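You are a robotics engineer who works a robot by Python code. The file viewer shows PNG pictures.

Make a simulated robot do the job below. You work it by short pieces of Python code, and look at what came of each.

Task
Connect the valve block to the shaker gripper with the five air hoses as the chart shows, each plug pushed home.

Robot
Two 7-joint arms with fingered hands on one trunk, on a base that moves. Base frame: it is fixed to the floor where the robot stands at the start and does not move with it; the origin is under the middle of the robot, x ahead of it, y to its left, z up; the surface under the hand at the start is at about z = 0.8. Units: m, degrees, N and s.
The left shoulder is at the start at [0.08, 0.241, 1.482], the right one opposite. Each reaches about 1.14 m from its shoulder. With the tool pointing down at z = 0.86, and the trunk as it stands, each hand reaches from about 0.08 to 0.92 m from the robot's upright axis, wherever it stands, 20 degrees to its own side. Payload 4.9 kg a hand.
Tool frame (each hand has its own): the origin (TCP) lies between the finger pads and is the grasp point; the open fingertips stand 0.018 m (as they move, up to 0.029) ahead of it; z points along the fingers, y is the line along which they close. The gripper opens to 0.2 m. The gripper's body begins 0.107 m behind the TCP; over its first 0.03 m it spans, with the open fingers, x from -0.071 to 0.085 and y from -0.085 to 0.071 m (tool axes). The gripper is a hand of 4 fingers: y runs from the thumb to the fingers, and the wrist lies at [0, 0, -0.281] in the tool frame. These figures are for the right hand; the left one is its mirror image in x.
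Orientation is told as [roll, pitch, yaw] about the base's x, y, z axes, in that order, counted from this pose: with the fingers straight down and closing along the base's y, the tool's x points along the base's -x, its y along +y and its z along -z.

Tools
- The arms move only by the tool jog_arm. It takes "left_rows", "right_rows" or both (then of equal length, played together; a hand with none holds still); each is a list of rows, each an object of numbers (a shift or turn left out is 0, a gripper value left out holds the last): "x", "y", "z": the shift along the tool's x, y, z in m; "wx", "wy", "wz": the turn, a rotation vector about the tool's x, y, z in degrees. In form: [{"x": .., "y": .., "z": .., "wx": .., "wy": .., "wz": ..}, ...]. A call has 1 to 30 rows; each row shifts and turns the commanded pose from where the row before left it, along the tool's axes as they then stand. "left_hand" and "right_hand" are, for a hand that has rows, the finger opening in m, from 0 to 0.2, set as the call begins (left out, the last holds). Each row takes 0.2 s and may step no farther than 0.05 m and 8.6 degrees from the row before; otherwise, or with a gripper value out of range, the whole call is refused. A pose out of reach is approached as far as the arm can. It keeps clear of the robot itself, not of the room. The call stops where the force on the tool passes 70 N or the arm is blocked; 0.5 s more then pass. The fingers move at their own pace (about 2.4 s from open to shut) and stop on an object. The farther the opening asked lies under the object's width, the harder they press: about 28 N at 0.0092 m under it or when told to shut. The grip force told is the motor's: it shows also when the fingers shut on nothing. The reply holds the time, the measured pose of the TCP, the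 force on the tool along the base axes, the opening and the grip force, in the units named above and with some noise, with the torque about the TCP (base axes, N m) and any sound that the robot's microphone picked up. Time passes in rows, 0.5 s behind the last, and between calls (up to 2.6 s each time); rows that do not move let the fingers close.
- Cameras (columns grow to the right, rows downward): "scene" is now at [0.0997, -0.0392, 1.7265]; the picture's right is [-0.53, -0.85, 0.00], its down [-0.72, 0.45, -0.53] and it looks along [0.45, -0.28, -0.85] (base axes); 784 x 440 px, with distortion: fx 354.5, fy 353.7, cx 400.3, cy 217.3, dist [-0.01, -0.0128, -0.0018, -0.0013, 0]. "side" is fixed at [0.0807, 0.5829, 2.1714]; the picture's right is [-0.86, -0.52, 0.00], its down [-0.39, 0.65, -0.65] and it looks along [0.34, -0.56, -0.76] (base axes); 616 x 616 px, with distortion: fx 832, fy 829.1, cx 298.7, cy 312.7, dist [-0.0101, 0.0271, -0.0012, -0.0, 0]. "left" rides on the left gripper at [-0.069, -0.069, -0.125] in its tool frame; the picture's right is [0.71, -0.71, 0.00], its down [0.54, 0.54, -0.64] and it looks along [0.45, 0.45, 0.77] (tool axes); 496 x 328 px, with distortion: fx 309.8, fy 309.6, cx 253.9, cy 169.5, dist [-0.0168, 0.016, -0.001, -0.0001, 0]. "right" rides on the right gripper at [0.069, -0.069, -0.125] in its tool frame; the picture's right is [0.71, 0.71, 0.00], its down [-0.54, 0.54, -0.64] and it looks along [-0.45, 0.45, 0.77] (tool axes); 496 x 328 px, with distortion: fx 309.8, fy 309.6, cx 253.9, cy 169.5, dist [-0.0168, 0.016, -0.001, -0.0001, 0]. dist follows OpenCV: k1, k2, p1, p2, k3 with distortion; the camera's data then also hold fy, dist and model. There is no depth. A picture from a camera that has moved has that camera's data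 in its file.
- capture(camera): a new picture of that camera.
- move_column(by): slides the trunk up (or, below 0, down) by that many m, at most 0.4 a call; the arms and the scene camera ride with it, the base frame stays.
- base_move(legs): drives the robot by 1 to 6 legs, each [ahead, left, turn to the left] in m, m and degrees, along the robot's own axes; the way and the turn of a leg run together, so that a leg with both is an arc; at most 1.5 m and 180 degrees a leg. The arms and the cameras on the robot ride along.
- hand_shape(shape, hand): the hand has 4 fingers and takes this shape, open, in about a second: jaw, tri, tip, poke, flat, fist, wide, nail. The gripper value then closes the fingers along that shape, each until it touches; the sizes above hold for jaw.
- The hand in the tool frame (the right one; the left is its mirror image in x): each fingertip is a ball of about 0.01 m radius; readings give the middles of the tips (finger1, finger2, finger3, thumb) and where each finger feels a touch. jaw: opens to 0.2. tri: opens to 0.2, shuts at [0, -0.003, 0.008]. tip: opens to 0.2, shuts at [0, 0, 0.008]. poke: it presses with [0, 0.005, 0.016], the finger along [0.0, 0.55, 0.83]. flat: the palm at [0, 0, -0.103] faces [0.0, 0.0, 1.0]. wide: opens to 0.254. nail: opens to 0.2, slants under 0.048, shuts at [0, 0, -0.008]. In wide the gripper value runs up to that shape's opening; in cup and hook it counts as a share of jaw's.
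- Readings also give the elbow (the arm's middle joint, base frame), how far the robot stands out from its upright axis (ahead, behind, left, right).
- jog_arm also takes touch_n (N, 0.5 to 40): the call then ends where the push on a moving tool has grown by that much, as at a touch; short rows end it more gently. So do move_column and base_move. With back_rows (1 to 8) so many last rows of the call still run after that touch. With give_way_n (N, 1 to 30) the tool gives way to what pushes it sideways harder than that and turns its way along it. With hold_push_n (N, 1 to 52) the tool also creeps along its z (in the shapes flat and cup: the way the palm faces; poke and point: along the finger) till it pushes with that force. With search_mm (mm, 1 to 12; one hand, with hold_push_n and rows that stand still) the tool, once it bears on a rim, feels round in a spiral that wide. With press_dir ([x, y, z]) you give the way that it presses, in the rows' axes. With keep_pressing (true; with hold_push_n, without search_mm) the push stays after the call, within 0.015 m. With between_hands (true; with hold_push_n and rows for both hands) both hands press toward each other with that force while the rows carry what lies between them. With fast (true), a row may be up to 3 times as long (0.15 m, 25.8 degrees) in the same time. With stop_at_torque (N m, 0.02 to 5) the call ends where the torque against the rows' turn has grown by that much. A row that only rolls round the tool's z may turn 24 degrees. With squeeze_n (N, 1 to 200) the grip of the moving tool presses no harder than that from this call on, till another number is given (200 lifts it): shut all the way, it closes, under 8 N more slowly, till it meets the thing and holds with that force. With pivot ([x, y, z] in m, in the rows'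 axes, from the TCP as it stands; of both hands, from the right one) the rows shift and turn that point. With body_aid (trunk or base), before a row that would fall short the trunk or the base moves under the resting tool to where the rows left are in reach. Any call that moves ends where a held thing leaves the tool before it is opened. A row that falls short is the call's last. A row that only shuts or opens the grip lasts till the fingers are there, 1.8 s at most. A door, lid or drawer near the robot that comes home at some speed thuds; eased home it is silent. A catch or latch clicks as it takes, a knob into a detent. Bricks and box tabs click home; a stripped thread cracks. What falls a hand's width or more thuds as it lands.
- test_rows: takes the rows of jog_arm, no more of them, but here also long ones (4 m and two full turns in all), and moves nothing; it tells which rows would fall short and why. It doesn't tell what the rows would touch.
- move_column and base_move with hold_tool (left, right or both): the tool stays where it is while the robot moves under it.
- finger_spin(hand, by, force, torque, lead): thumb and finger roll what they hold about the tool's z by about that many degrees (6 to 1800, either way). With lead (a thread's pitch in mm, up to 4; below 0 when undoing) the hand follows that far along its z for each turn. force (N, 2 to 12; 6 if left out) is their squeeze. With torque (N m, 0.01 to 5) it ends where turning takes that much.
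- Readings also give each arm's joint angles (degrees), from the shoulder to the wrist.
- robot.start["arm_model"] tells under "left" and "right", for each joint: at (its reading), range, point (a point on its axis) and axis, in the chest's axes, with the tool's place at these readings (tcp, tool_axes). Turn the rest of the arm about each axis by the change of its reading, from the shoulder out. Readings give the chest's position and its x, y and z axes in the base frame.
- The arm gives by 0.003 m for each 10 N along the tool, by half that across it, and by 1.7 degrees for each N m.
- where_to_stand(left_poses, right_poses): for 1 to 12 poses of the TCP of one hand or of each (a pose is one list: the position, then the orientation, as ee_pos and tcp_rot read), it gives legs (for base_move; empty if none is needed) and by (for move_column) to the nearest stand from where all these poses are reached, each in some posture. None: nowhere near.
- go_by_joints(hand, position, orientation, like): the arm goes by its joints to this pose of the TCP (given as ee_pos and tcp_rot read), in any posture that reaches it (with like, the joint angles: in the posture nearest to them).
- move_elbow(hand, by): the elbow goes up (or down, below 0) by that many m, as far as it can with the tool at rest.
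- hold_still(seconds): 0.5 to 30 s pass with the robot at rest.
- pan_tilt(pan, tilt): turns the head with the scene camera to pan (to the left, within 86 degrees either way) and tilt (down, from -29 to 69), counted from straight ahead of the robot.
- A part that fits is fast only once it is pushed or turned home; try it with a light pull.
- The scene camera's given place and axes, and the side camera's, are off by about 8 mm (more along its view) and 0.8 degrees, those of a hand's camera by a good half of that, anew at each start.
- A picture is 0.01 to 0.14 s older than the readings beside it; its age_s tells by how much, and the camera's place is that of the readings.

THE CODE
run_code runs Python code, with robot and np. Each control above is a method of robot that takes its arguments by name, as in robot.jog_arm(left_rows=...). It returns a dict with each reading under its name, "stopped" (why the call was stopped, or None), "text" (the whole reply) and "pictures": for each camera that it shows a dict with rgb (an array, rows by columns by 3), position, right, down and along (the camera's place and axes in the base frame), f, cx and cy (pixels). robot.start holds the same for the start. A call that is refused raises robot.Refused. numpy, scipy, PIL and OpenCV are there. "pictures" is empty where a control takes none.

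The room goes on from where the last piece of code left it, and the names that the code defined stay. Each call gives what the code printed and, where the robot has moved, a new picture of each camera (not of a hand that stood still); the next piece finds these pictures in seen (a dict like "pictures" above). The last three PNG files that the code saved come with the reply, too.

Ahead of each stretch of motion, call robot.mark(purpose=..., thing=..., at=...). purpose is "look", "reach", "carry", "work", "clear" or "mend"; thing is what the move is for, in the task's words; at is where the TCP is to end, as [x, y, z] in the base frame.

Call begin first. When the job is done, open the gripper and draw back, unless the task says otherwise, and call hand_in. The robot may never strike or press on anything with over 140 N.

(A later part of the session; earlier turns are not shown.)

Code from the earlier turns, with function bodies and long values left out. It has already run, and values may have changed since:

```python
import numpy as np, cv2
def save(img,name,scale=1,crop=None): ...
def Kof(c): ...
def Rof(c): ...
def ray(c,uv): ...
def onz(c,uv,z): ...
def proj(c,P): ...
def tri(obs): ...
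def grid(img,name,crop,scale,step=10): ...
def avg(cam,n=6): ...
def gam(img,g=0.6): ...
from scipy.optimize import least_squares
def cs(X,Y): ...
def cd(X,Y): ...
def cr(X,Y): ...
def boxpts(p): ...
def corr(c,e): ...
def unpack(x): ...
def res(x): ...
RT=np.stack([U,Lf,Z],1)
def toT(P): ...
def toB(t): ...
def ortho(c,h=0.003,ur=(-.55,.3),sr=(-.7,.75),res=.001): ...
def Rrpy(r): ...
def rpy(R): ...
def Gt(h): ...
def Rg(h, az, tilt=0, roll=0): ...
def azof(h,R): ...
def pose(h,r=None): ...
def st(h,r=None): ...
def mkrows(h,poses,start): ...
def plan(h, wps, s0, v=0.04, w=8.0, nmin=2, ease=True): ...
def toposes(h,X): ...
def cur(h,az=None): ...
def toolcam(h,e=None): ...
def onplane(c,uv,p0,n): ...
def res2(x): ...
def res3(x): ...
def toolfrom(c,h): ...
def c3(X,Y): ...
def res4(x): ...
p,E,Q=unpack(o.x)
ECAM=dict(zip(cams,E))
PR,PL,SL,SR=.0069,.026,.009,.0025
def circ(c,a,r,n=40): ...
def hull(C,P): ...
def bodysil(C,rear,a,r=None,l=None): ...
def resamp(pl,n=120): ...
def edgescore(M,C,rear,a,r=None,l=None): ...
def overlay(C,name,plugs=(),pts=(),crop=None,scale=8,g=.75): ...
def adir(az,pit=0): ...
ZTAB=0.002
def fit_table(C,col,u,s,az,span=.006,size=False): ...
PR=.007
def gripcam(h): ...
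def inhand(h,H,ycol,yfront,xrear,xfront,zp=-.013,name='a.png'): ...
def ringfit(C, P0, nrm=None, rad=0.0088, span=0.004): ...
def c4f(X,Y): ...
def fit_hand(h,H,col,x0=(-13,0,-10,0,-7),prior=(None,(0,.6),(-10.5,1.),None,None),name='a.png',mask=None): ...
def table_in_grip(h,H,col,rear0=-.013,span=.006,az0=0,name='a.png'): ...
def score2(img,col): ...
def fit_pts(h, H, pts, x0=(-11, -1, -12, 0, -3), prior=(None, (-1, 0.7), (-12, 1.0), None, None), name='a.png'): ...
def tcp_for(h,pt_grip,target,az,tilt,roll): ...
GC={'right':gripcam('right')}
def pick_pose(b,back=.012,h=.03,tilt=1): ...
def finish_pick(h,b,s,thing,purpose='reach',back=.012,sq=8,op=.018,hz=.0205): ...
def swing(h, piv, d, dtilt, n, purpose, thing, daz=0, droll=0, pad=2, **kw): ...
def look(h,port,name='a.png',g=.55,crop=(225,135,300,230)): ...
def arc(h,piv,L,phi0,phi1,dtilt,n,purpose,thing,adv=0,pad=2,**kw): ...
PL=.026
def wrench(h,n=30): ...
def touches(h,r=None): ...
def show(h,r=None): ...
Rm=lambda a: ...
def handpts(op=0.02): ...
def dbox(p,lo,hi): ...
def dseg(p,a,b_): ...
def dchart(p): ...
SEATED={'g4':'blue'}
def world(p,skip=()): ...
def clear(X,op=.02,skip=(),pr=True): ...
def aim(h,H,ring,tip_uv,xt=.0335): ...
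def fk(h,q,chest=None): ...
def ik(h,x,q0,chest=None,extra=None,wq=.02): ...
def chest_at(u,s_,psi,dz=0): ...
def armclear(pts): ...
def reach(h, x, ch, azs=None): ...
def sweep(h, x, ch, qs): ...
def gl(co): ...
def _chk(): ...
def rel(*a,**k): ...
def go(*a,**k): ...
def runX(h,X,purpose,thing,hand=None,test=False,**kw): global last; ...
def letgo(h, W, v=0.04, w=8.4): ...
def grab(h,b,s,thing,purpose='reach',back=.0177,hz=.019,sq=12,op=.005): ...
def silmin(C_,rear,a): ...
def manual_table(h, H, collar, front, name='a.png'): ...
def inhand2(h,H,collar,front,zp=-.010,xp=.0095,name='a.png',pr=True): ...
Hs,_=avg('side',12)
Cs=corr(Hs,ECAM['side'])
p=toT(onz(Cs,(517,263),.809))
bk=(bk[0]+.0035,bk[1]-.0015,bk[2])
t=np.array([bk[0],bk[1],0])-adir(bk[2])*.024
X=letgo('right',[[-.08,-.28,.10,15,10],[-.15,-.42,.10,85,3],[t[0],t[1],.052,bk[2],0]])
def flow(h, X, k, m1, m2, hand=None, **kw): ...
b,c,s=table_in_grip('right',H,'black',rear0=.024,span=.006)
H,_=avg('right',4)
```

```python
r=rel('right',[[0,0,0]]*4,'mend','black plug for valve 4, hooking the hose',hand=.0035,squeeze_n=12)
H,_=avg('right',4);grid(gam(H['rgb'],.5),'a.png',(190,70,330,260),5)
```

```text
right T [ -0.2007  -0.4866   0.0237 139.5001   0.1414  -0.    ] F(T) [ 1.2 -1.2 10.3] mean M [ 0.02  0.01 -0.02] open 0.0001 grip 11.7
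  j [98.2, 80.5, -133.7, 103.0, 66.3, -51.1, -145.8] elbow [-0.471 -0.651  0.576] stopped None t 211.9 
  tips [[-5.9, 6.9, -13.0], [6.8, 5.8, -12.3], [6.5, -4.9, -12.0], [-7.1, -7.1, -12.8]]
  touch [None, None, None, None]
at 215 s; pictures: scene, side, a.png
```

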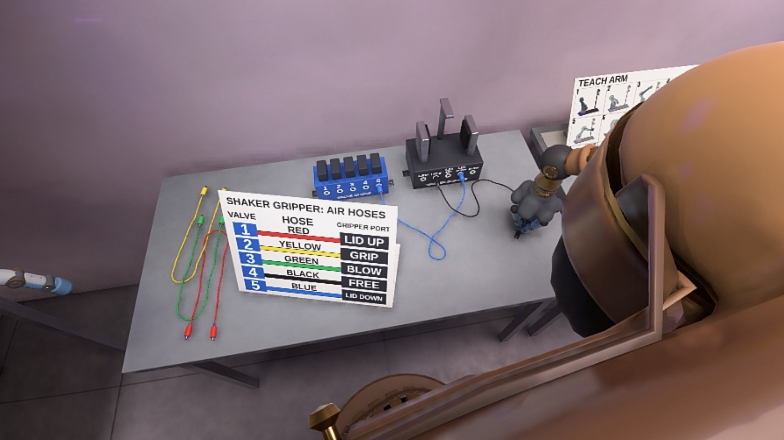

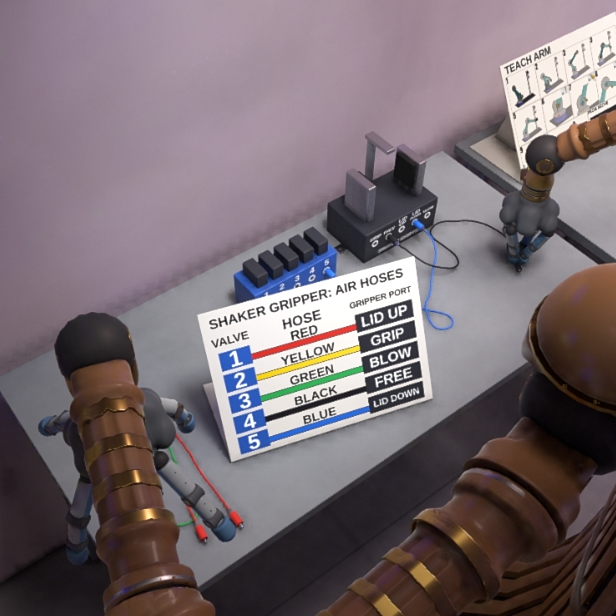

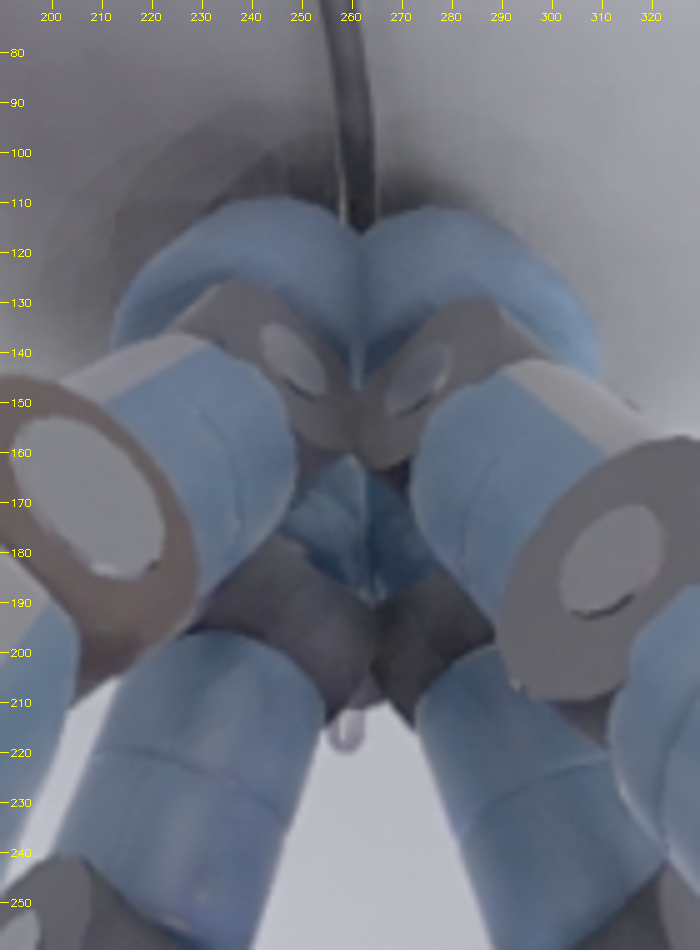

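```python
r=rel('right',[[0,0,.001],[0,0,.001],[0,0,0]],'mend','black plug for valve 4, new grip',hand=.024)
H,_=avg('right',6)
b,c,s=table_in_grip('right',H,'black',rear0=.020,span=.005)
```

```text
right T [ -0.202   -0.4856   0.0211 139.5      0.2121   0.0707] F(T) [ 0.1 -0.1  0. ]  M [ 0.01 -0.03  0.  ] open 0.0243 grip 0.1
  j [98.2, 80.3, -133.9, 103.0, 66.1, -51.0, -145.7] elbow [-0.469 -0.655  0.576] stopped None t 218.0 
  tips [[-15.1, 15.8, -7.6], [16.1, 16.1, -7.9], [14.8, -14.7, -9.0], [-15.9, -15.8, -8.4]]
  touch [None, None, None, None]
plug rear u,s,az [-230.73 -472.33  146.54] score 0.128
tool [ -0.2013  -0.4863   0.021  139.4531   0.2774   0.0505] centre in grip frame [ 44.3  10.1 -12.2] yaw 7.1
at 218 s; pictures: scene, right, side, a.png
```

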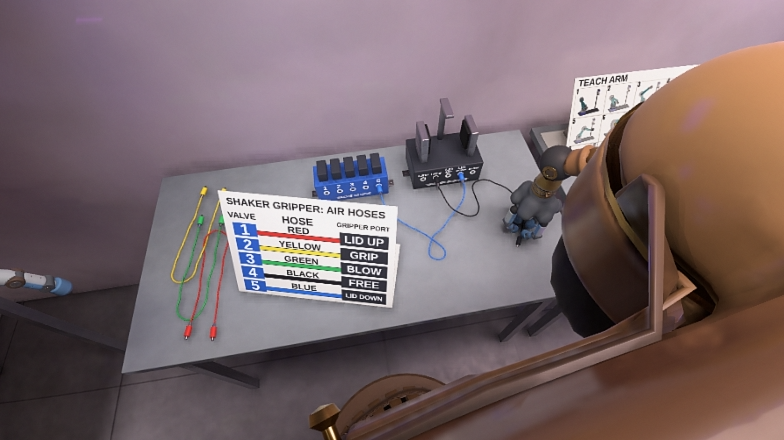

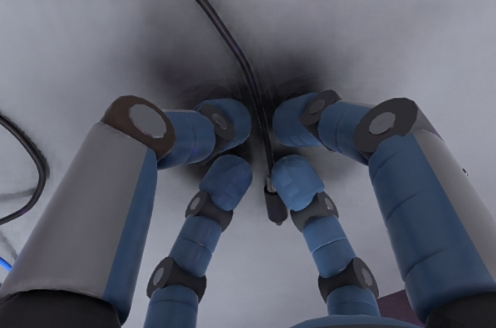

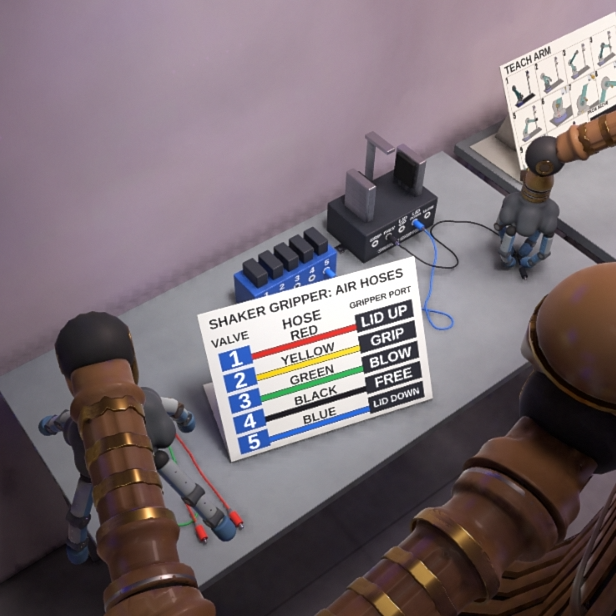

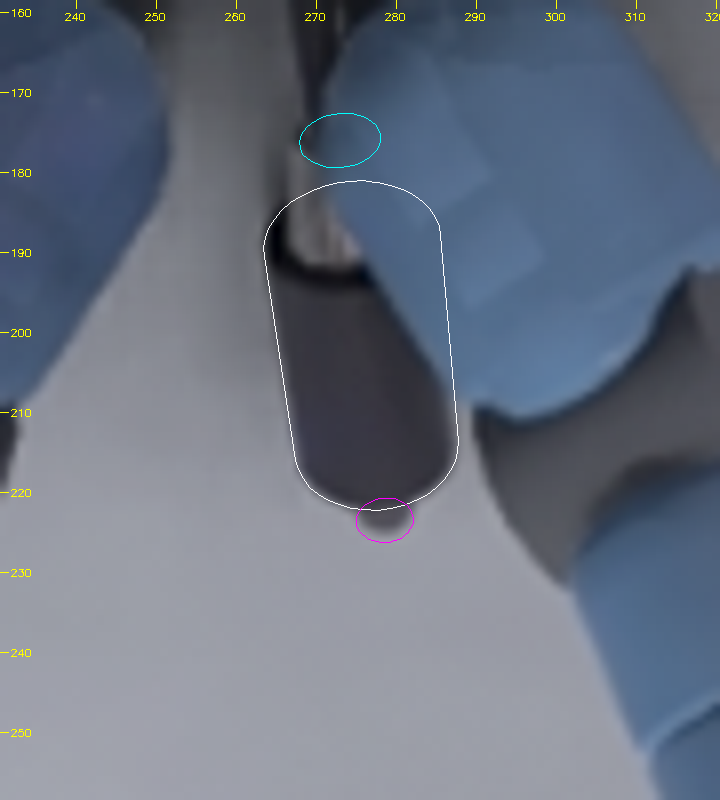

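```python
t=np.array([b[0],b[1],0])-adir(b[2])*.0195;d=t[:2]-s[:2];f=adir(b[2])[:2];df=f*(d@f);dl=d-df;da=b[2]-s[3]
r=rel('right',[list(dl*.7+df*.2)+[.0005,da*.6],list(dl*.3+df*.45)+[0,da*.4],list(df*.35)+[0]],'mend','black plug for valve 4, new grip')
H,_=avg('right',6)
b,c,s=table_in_grip('right',H,'black',rear0=.020,span=.005)
```

```text
right T [ -0.2158  -0.482    0.0209 146.5998   0.1414   0.1414] F(T) [0.3 0.1 0.8]  M [ 0.02  0.01 -0.01] open 0.0243 grip 0.1
  j [98.3, 81.4, -135.6, 104.8, 64.9, -49.9, -150.5] elbow [-0.468 -0.652  0.584] stopped None t 219.1 
  tips [[-15.1, 15.8, -7.6], [16.1, 16.1, -7.9], [14.8, -14.7, -9.0], [-15.9, -15.8, -8.4]]
  touch [None, None, None, None]
plug rear u,s,az [-231.82 -473.13  146.93] score 0.111
tool [ -0.2142  -0.4835   0.0222 146.5955   0.2209   0.1855] centre in grip frame [ 33.4   1.  -13.3] yaw 0.3
at 219 s; pictures: scene, right, side, a.png
```

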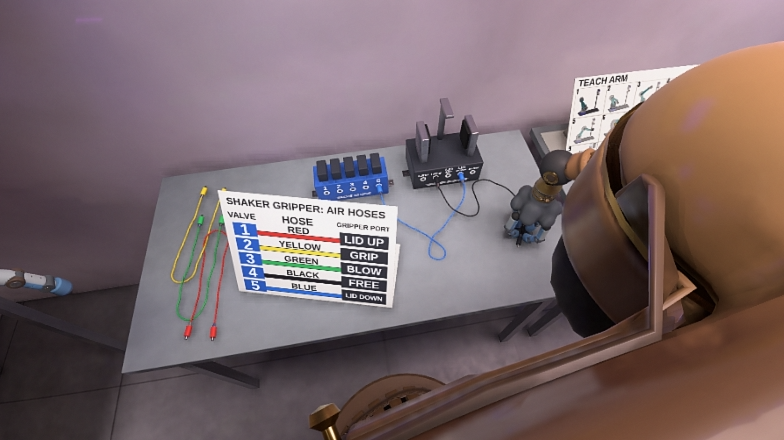

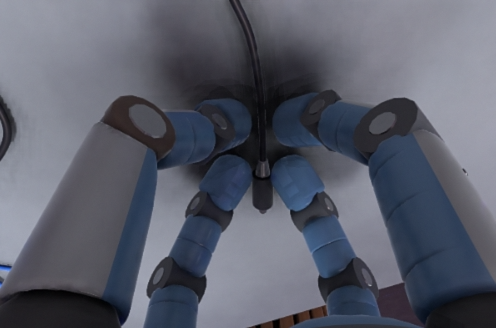

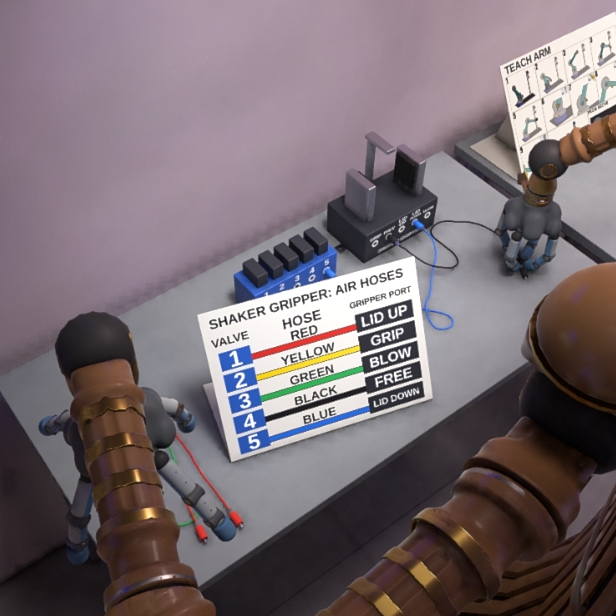

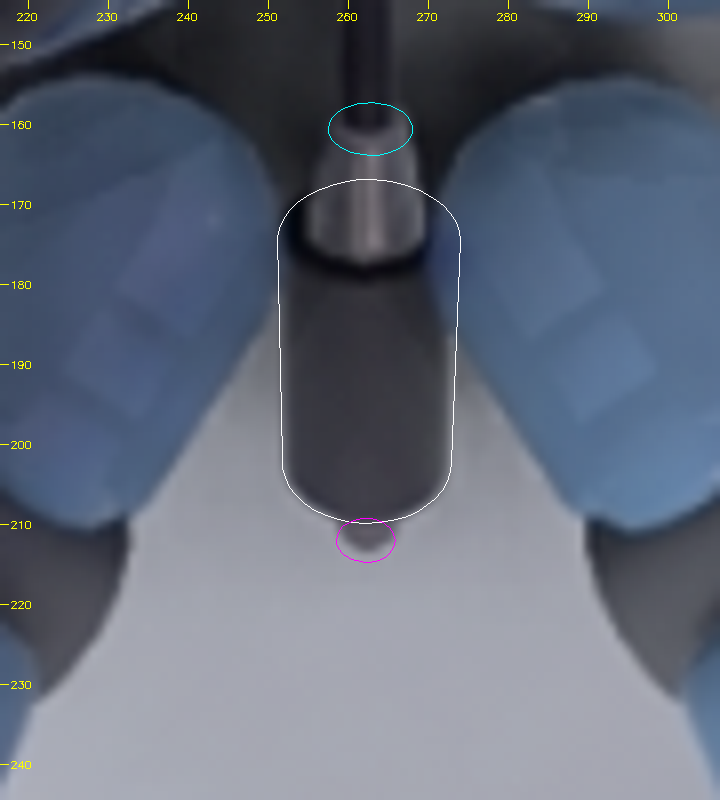

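```python
s[2]=.0215
grab('right',b,s,'black plug for valve 4, new grip','mend',back=.0172,hz=.0163,sq=12,op=.005)
H,_=avg('right',4);grid(gam(H['rgb'],.5),'a.png',(190,70,330,260),5)
```

```text
right T [ -0.2178  -0.4806   0.0192 146.4997  -0.3536  -0.2121] F(T) [2.5 0.3 9.4]  M [ 0.05 -0.12 -0.02] open 0.0247 grip 0.1
  j [98.7, 81.1, -135.9, 105.1, 63.6, -49.4, -149.9] elbow [-0.474 -0.653  0.58 ] stopped None t 219.9 
  tips [[-15.1, 15.8, -7.6], [14.6, 14.2, -8.2], [14.1, -15.8, -8.0], [-15.9, -15.8, -8.4]]
  touch [None, [15.4, 12.2, -18.5], [16.4, -10.9, -18.7], [-15.3, -17.0, -19.3]]
right T [ -0.217   -0.4815   0.0177 146.5003  -0.2828   0.    ] F(T) [ 1.3 -0.1  8.4] mean M [ 0.   -0.12  0.  ] open 0.0096 grip 7.6
  j [98.7, 81.1, -136.0, 105.0, 63.6, -49.5, -149.9] elbow [-0.474 -0.653  0.58 ] stopped None t 221.2 
  tips [[-7.6, 9.3, -7.5], [7.2, 7.9, -6.2], [7.1, -7.9, -6.2], [-8.6, -8.8, -7.0]]
  touch [[-5.8, 7.5, -16.3], [8.0, 3.7, -8.8], [8.8, -2.8, -9.3], [-7.6, -10.5, -17.1]]
at 221 s; pictures: scene, right, side, a.png
```

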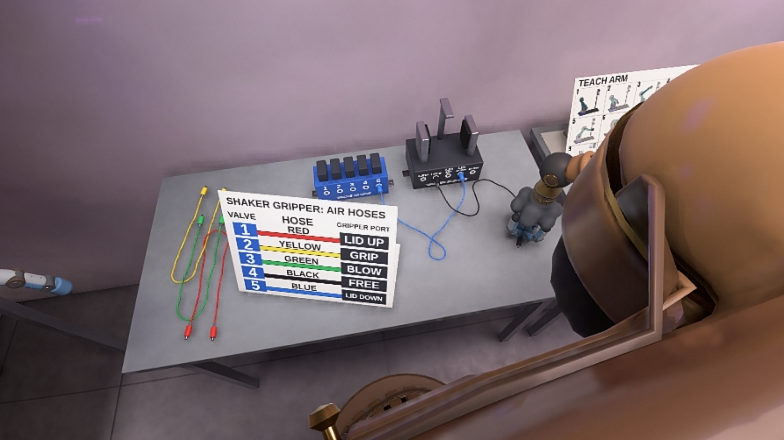

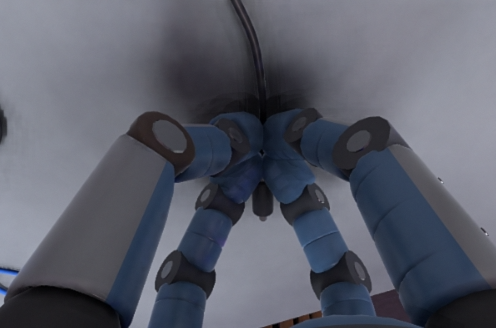

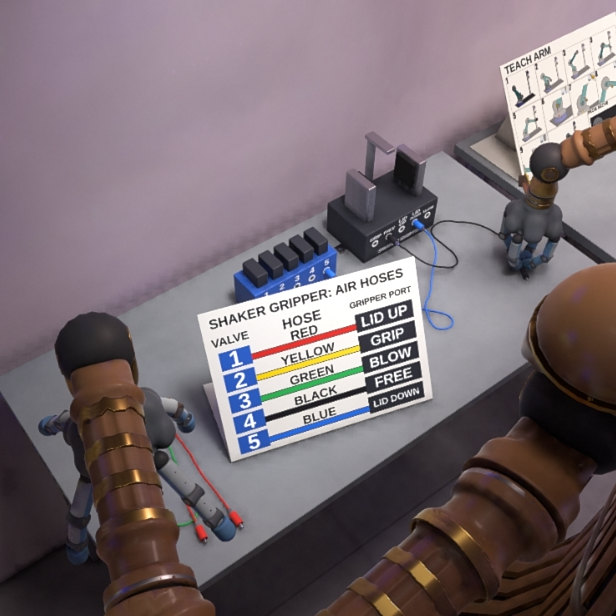

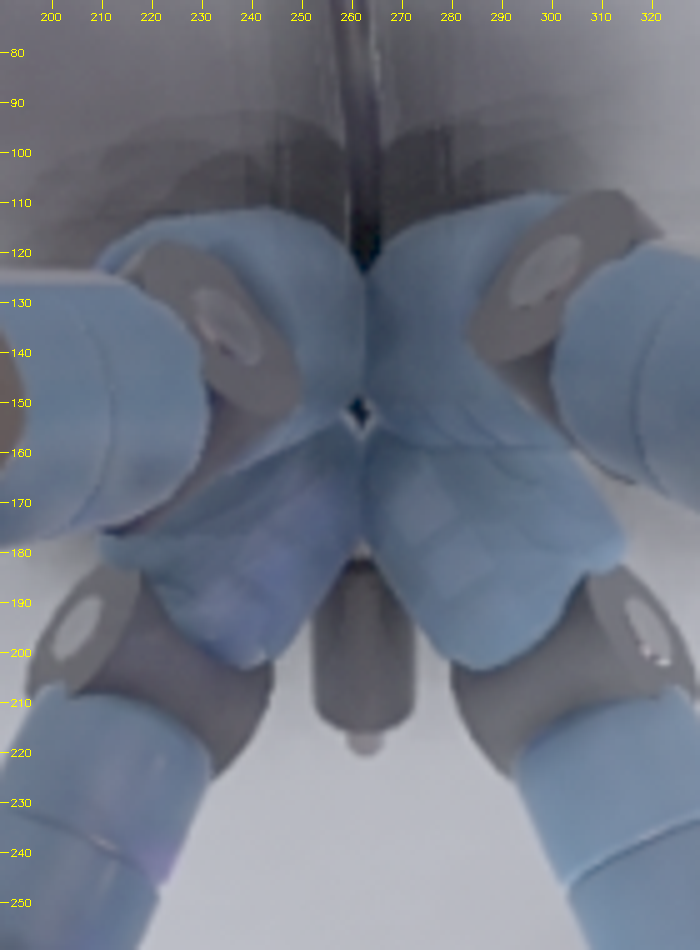

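```python
r=rel('right',[[0,0,0]]*2,'mend','black plug for valve 4, new grip',hand=0.,squeeze_n=12)
if r['right_opening']>.003 and min(t_[2] for t_ in (np.array(r['right_fingertips'])@Gt('right')))>-.0095:
    s=st('right')
    W=[[s[0]-.004,s[1]+.003,.029,144,1,0],[-.25,-.445,.034,120,4,0],[-.265,-.39,.038,95,6,0]]
    X=plan('right',W,s,v=.014,w=6);print(len(X))
    r=runX('right',X,'carry','black plug to valve port 4')
H,_=avg('right',4);grid(gam(H['rgb'],.5),'a.png',(190,70,330,260),5)
```

```text
right T [ -0.2173  -0.4818   0.0178 146.5003  -0.2828   0.    ] F(T) [ 1.7 -1.   6.9] mean M [-0.02 -0.03  0.02] open 0.0084 grip 11.7
  j [98.7, 81.1, -136.0, 105.0, 63.6, -49.5, -149.9] elbow [-0.474 -0.653  0.58 ] stopped None t 221.9 
  tips [[-6.9, 8.1, -7.5], [6.4, 7.6, -6.1], [5.4, -7.0, -6.2], [-8.6, -8.8, -7.0]]
  touch [[-4.8, 6.5, -15.0], None, None, [-5.7, -10.3, -13.7]]
12
right T [-0.2656 -0.3899  0.0376 95.262   6.0783 -0.0086] F(T) [-0.2  0.1  0. ]  M [ 0.01 -0.02  0.01] open 0.0056 grip 11.5
  j [101.4, 79.5, -136.5, 116.0, 60.1, -51.5, -91.5] elbow [-0.496 -0.657  0.572] stopped None t 224.9 
  tips [[-7.9, 8.3, -7.5], [6.4, 7.6, -6.1], [6.2, -7.2, -5.9], [-7.9, -7.8, -6.7]]
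  touch [None, None, None, None]
at 225 s; pictures: scene, right, side, a.png
```

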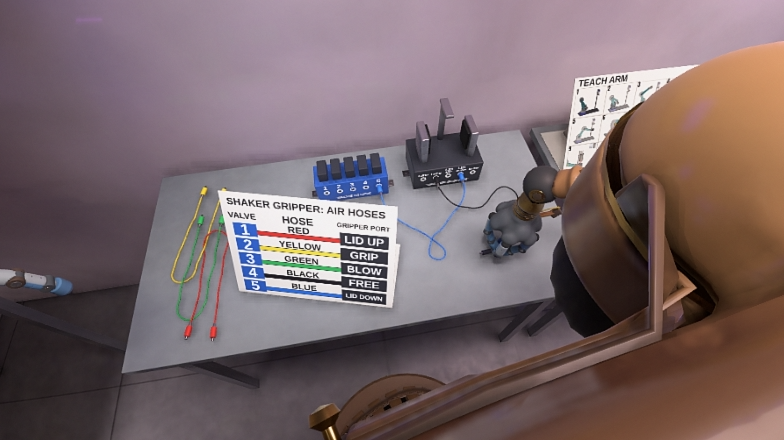

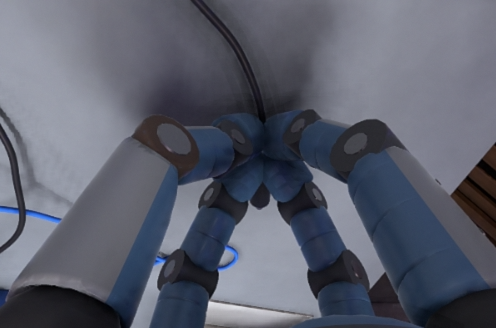

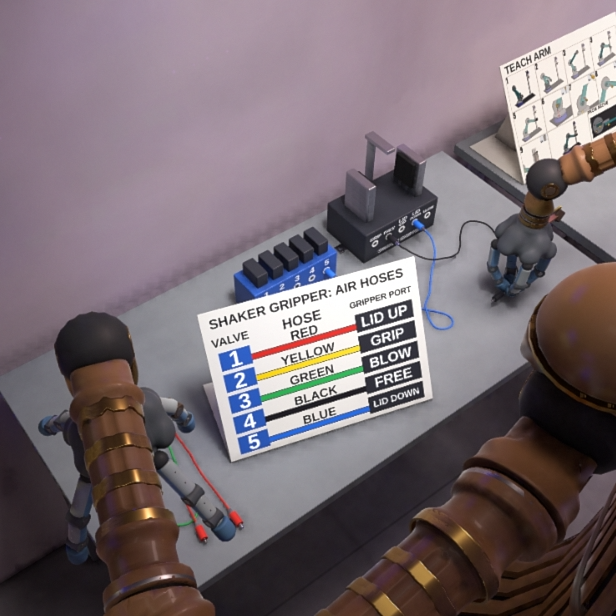

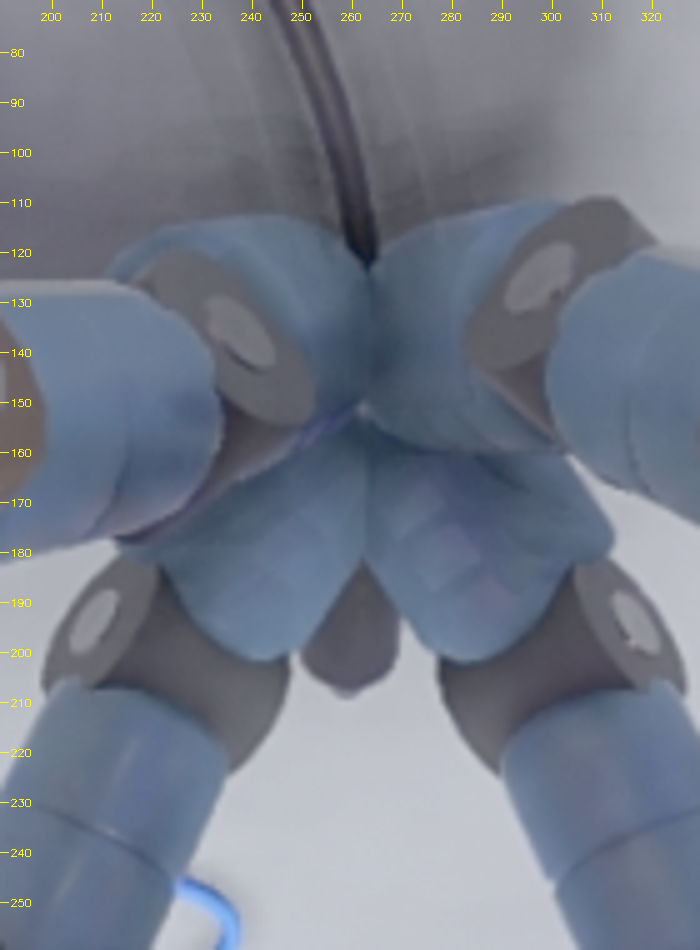

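```python
def tip_from_front(h,front,stem_px,xr=.019):
    # tip in the grip frame from the top of the front rim (pixel) and the visible stem length
    c=GC[h];o,d=ray(c,front);al=np.degrees(np.arctan2(-d[2],d[0]))
    pitch=np.degrees(np.arcsin(np.clip(stem_px/1.47/10.35,-1,1)))+29.5-al
    def f(x):
        rear=np.array([xr,x[0]/1e3,x[1]/1e3]);a=adir(x[2],pitch);f1=proj(c,circ(rear+a*(PL-.0004),a,PR-.0002))
        return [f1[:,1].max()-front[1],proj(c,rear+a*PL)[0][0]-front[0],(rear-a*.011)[1]*1e3-.3]
    x=least_squares(f,[0,-13,0]).x;rear=np.array([xr,x[0]/1e3,x[1]/1e3]);a=adir(x[2],pitch);tip=rear+a*(PL+SL)
    print('rear',(rear*1e3).round(1),'yaw',x[2].round(1),'pitch',round(pitch,1),'tip',(tip*1e3).round(1),'px',proj(c,tip)[0].round(1));return tip,x[2],pitch
tipg,yw,pt=tip_from_front('right',(259.7,207.8),1.5)
v4=toT(Q['v4']);pre=tcp_for('right',tipg,v4+[-.012,0,0],-yw,8,0);print(np.round(pre,4))
W=[[-.255,-.32,.05,75,6,0],[-.215,-.235,.062,55,6,0],[-.16,-.165,.075,50,6,0],[-.118,-.10,.084,38,6,0],[-.088,-.060,.074,18,7,0],pre]
X=plan('right',W,st('right'),v=.022,w=6);clear(X);print(len(X),runX('right',X,'','',test=True)[:100])
qq,ep,er=ik('right',np.array(pre),np.array([80,75,-125,95,65,-55,10.]));print(qq.round(0),armclear(fk('right',qq)[2]))
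```

```text
rear [ 19.    0.  -11.2] yaw -1.4 pitch -7.7 tip [ 53.7  -0.8 -15.9] px [259.3 207.6]
[-0.0688 -0.0461  0.0589  1.3919  8.      0.    ]
{'valve': (np.float64(25.4), 'FRmiddle', 23), 'chart': (np.float64(22.0), 'cam', 23), 'table': (np.float64(20.9), 'RLdistal', 0), 'v5': (np.float64(13.0), 'FRdistal', 23)}
24 every row is in reach
right fingertips at the last pose, as now bent (base frame): [[0.627, -0.464, 
[  52.   69. -116.   98.   55.  -67.   34.] 0.08089056091737234
at 225 s; pictures: scene, side
```

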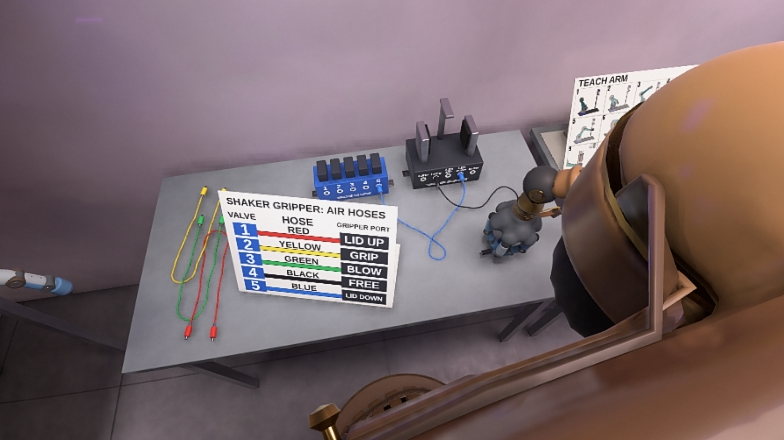

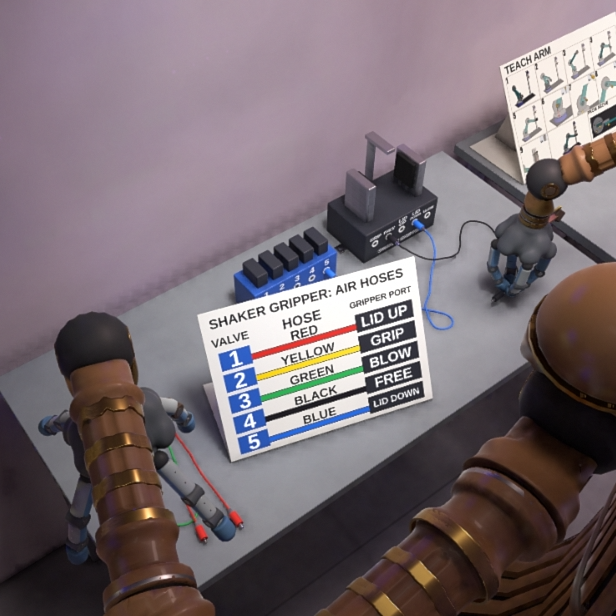

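```python
r=runX('right',X,'carry','black plug to valve port 4')
H,g_,P,R=look('right','v4',crop=(225,160,300,250))
```

```text
right T [-0.0696 -0.0454  0.0571  1.5753  8.0547  0.1224] F(T) [ 0.5 -0.2 -0.1]  M [0.03 0.   0.  ] open 0.0056 grip 11.5
  j [61.3, 42.0, -94.8, 98.8, 35.0, -88.7, 13.0] elbow [-0.345 -0.394  0.344] stopped None t 230.1 
  tips [[-7.9, 8.3, -7.5], [5.3, 7.3, -5.7], [6.2, -7.2, -5.9], [-7.9, -7.8, -6.7]]
  touch [None, None, None, None]
ring [-0.0014 -0.045   0.0512] r 9.19 px [256.3 220. ] score 0.218
[-0.0704 -0.0441  0.0582] [1.5779 7.9921 0.1035]
at 230 s; pictures: scene, right, side, a.png
```

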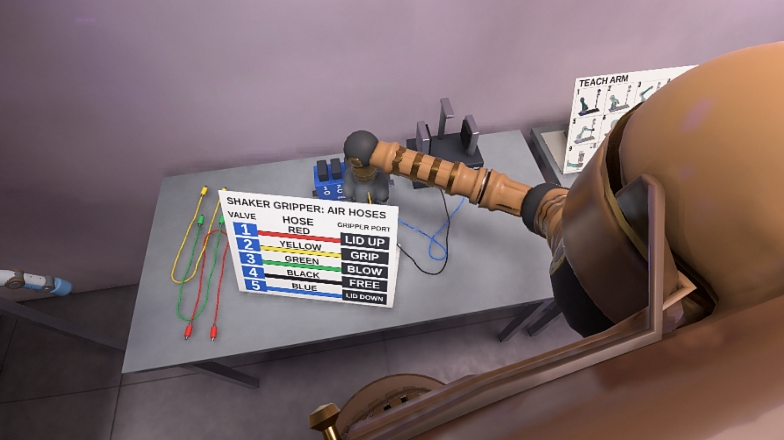

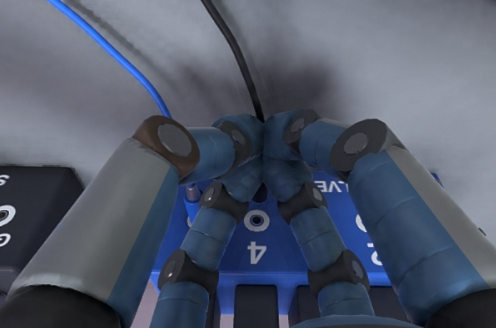

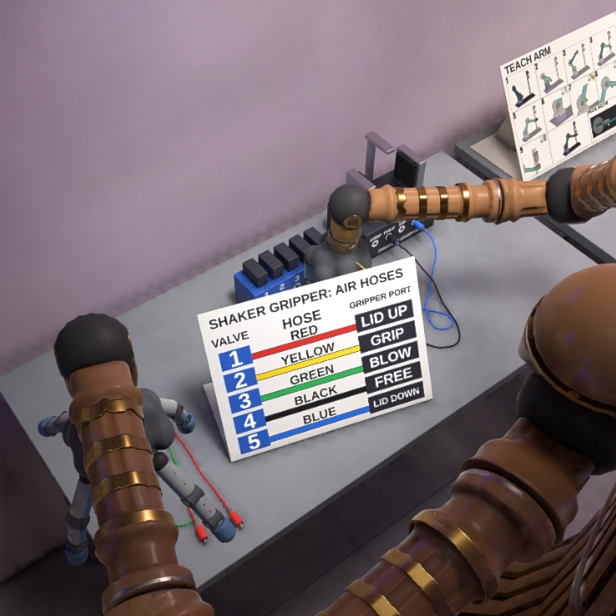

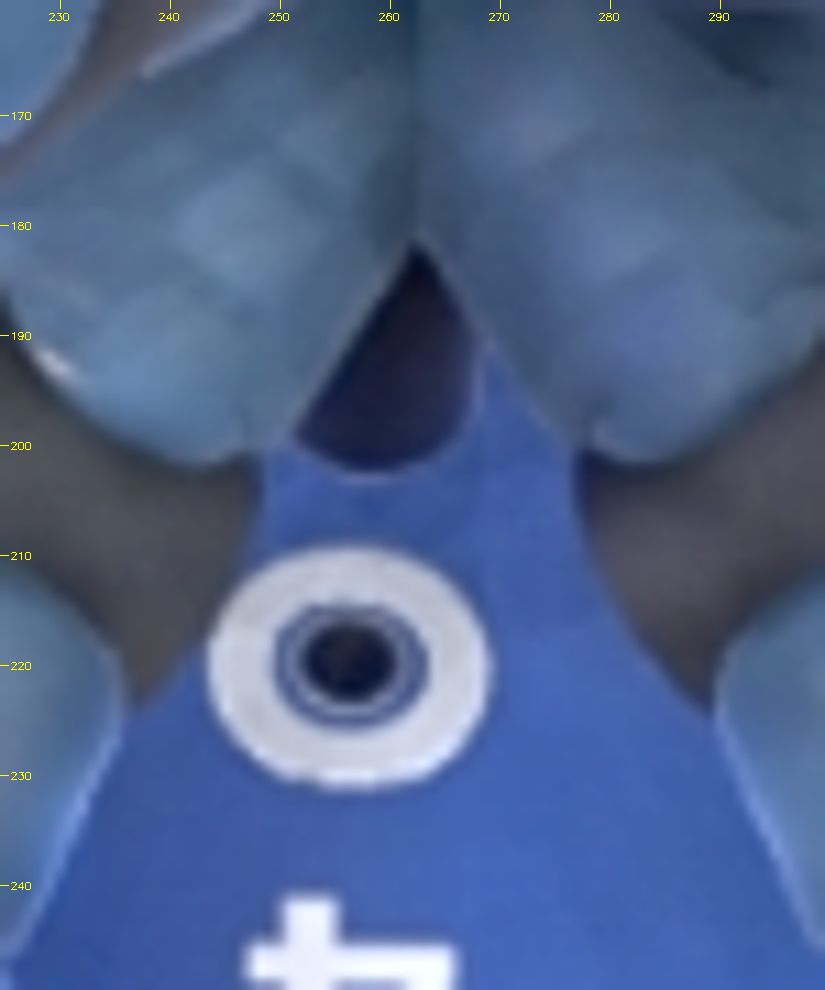

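```python
def tip_from_joint(h,front,joint=(.009,.0003,-.010)):
    c=GC[h];J=np.array(joint)
    def f(x):
        a=adir(*x);rear=J+a*.010;f1=proj(c,circ(rear+a*(PL-.0004),a,PR-.0002))
        return [f1[:,1].max()-front[1],proj(c,rear+a*PL)[0][0]-front[0]]
    x=least_squares(f,[0,-10]).x;tip=J+adir(*x)*.045;px=proj(c,tip)[0]
    print('yaw,pitch',x.round(1),'tip',(tip*1e3).round(1),'px',px.round(1));return tip,x,px
tipg,yp,px=tip_from_joint('right',(258.3,202.7))
g,d=aim('right',H,g_,px,tipg[0])
d=d-[.0008,0,0]
r=rel('right',[[d[0]*.4,d[1]*.65,d[2]*.65],[d[0]*.4,d[1]*.3,d[2]*.3],[d[0]*.2,d[1]*.05,d[2]*.05],[0,0,0],[0,0,0]],'carry','black plug to valve port 4')
H,g_,P,R=look('right','v4',crop=(225,160,300,250))
```

```text
yaw,pitch [ -3.  -14.5] tip [ 52.5  -1.9 -21.2] px [257.6 200.8]
tip in grip [ 52.5  -1.9 -21.2] tip T [-0.0154 -0.0445  0.0445] to mouth (mm) [14.  -0.5  6.7]
right T [-0.0582 -0.0446  0.065   1.6464  7.6314  0.1253] F(T) [-5.7  0.5  0.2] mean M [-0.01  0.09  0.02] open 0.0057 grip 12.0
  j [59.9, 42.8, -93.0, 97.5, 36.3, -89.0, 12.3] elbow [-0.338 -0.388  0.348] stopped None t 231.3 
  tips [[-7.9, 8.3, -7.5], [5.3, 7.3, -5.7], [6.2, -7.2, -5.9], [-7.9, -7.8, -6.7]]
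  touch [None, None, None, None]
ring [-0.0014 -0.0445  0.0505] r 8.13 px [258.8 204.8] score 0.073
[-0.0593 -0.0452  0.0633] [1.6958 7.6537 0.1085]
at 232 s; pictures: scene, right, side, a.png
```

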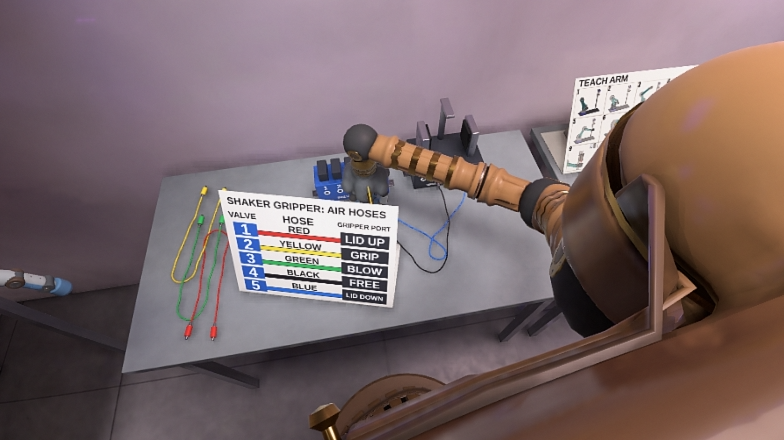

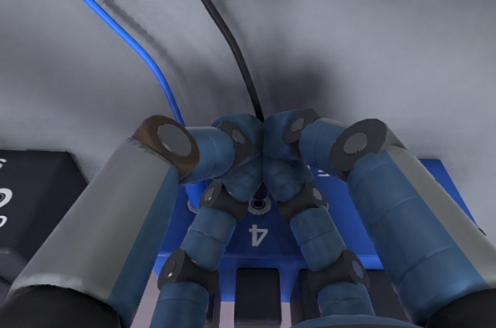

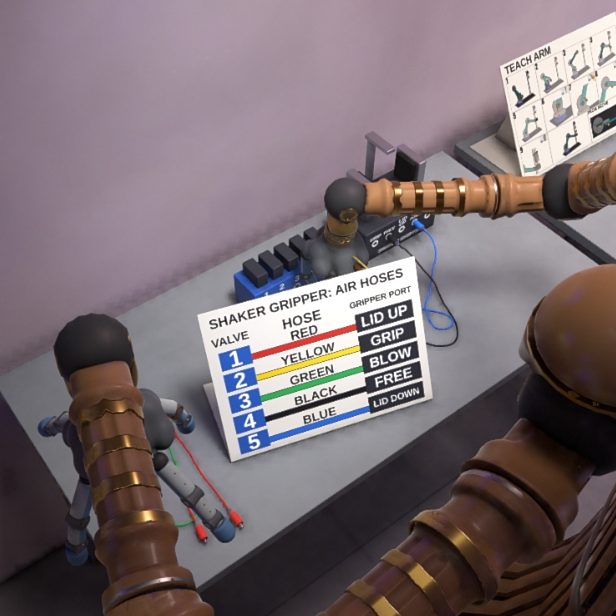

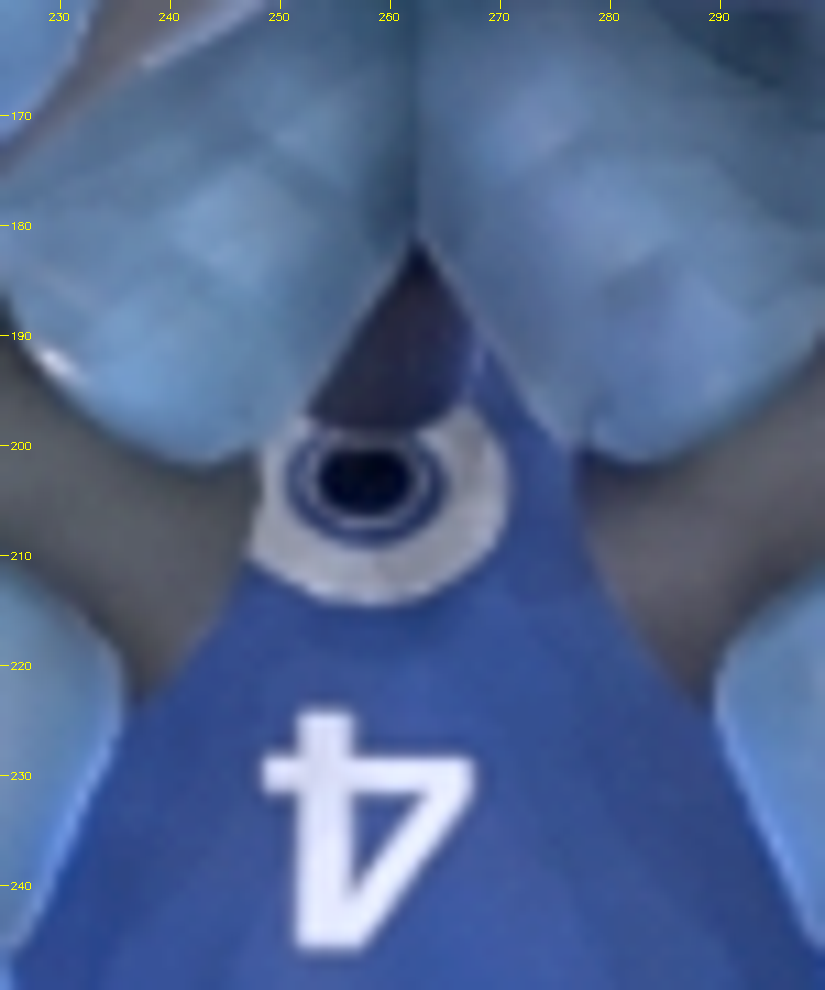

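```python
r=rel('right',[[-.0035,0,0],[-.002,0,.002],[0,0,.002]],'mend','black plug to valve port 4')
H,g_,P,R=look('right','v4',crop=(225,160,300,250))
```

```text
right T [-0.0613 -0.0457  0.0682  1.5854  8.0543 -0.0201] F(T) [-0.1 -0.6 -0.2]  M [ 0.   -0.01  0.04] open 0.0057 grip 11.4
  j [60.4, 43.3, -93.8, 98.5, 36.5, -89.1, 13.1] elbow [-0.339 -0.393  0.352] stopped None t 233.5 
  tips [[-7.9, 8.3, -7.5], [5.3, 7.3, -5.7], [6.2, -7.2, -5.9], [-7.9, -7.8, -6.7]]
  touch [None, None, None, None]
ring [-0.0014 -0.0452  0.0508] r 8.84 px [260.4 200.7] score 0.076
[-0.0616 -0.0471  0.0684] [1.6618 8.0184 0.0661]
at 234 s; pictures: scene, right, side, a.png
```

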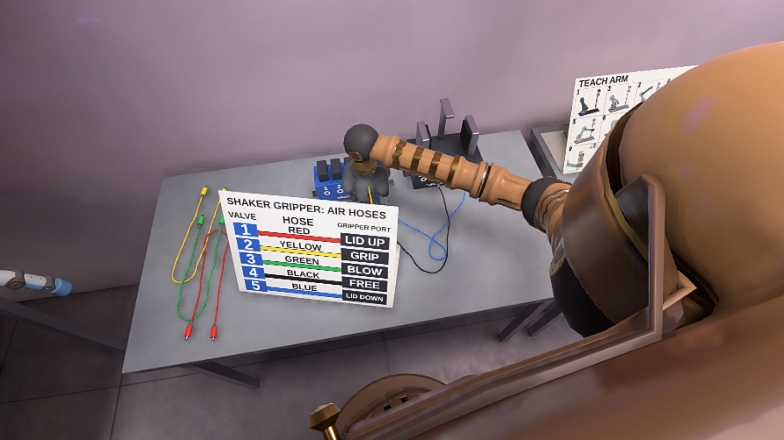

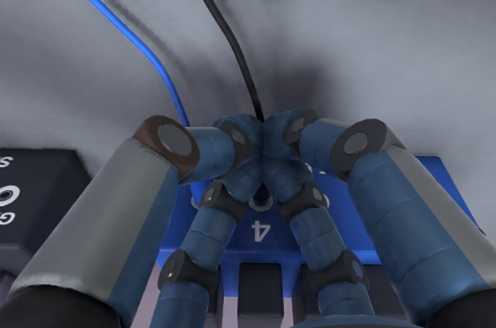

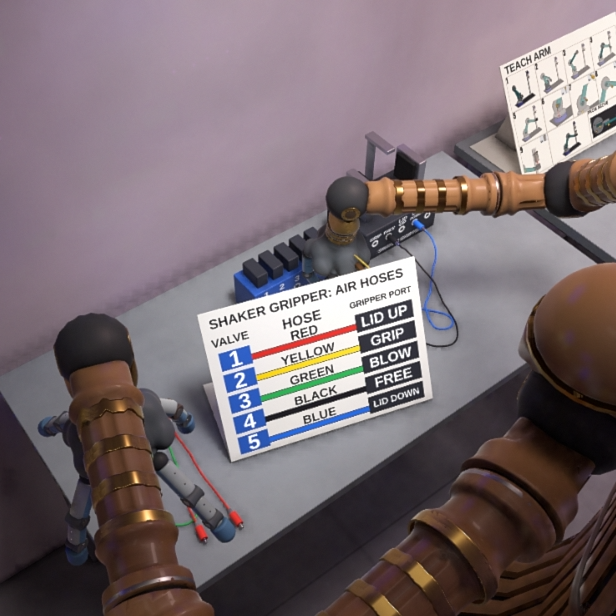

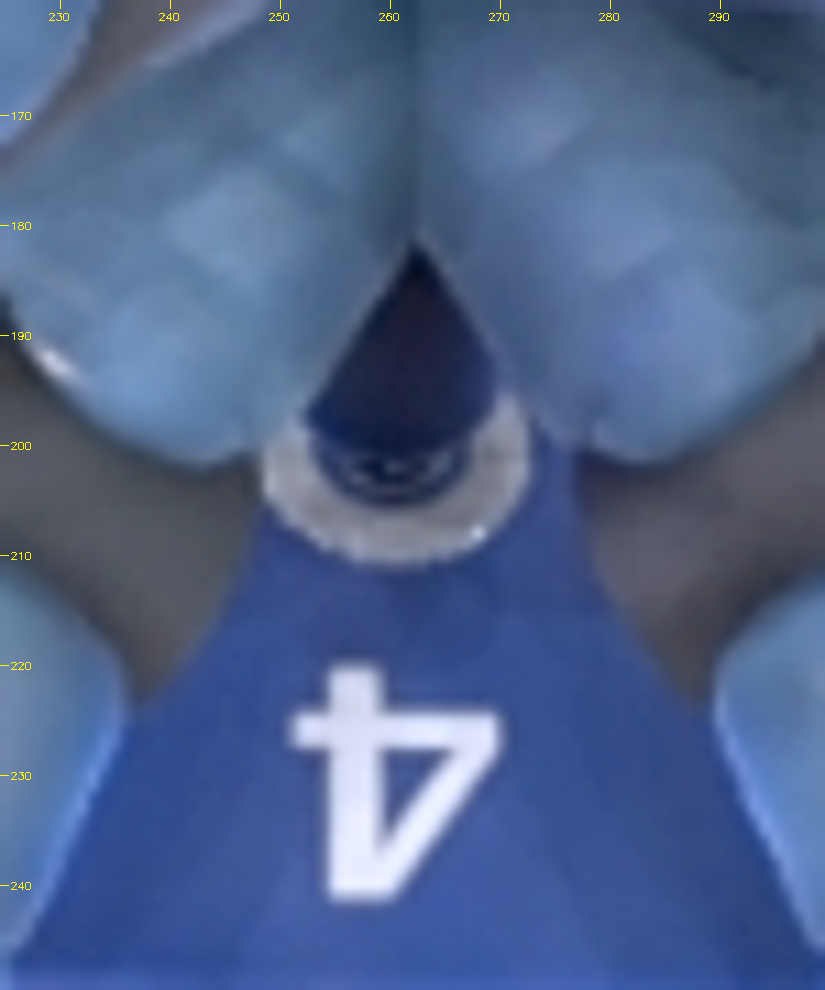

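```python
r=rel('right',[[.0015,.0004,-.0015],[.0012,.0004,-.002],[.0012,0,-.002],[.002,0,0],[0,0,0],[0,0,0]],'work','black plug into valve port 4',squeeze_n=15)
H,g_,P,R=look('right','v4',crop=(225,160,300,250))
```

```text
right T [-0.0586 -0.0452  0.0616  1.5559  7.7725  0.1244] F(T) [-4.6 -0.1 -0.3] mean M [ 0.02  0.04 -0.02] open 0.0057 grip 14.8
  j [59.8, 43.2, -93.4, 97.1, 36.6, -88.4, 12.5] elbow [-0.336 -0.39   0.354] stopped None t 234.9 
  tips [[-7.9, 8.3, -7.5], [5.3, 7.3, -5.7], [5.4, -6.4, -6.3], [-7.9, -7.8, -6.7]]
  touch [None, None, None, None]
ring [-0.0014 -0.0465  0.051 ] r 9.11 px [259.  204.2] score 0.055
[-0.0569 -0.0471  0.0623] [1.6608 7.8227 0.0056]
at 235 s; pictures: scene, right, side, a.png
```

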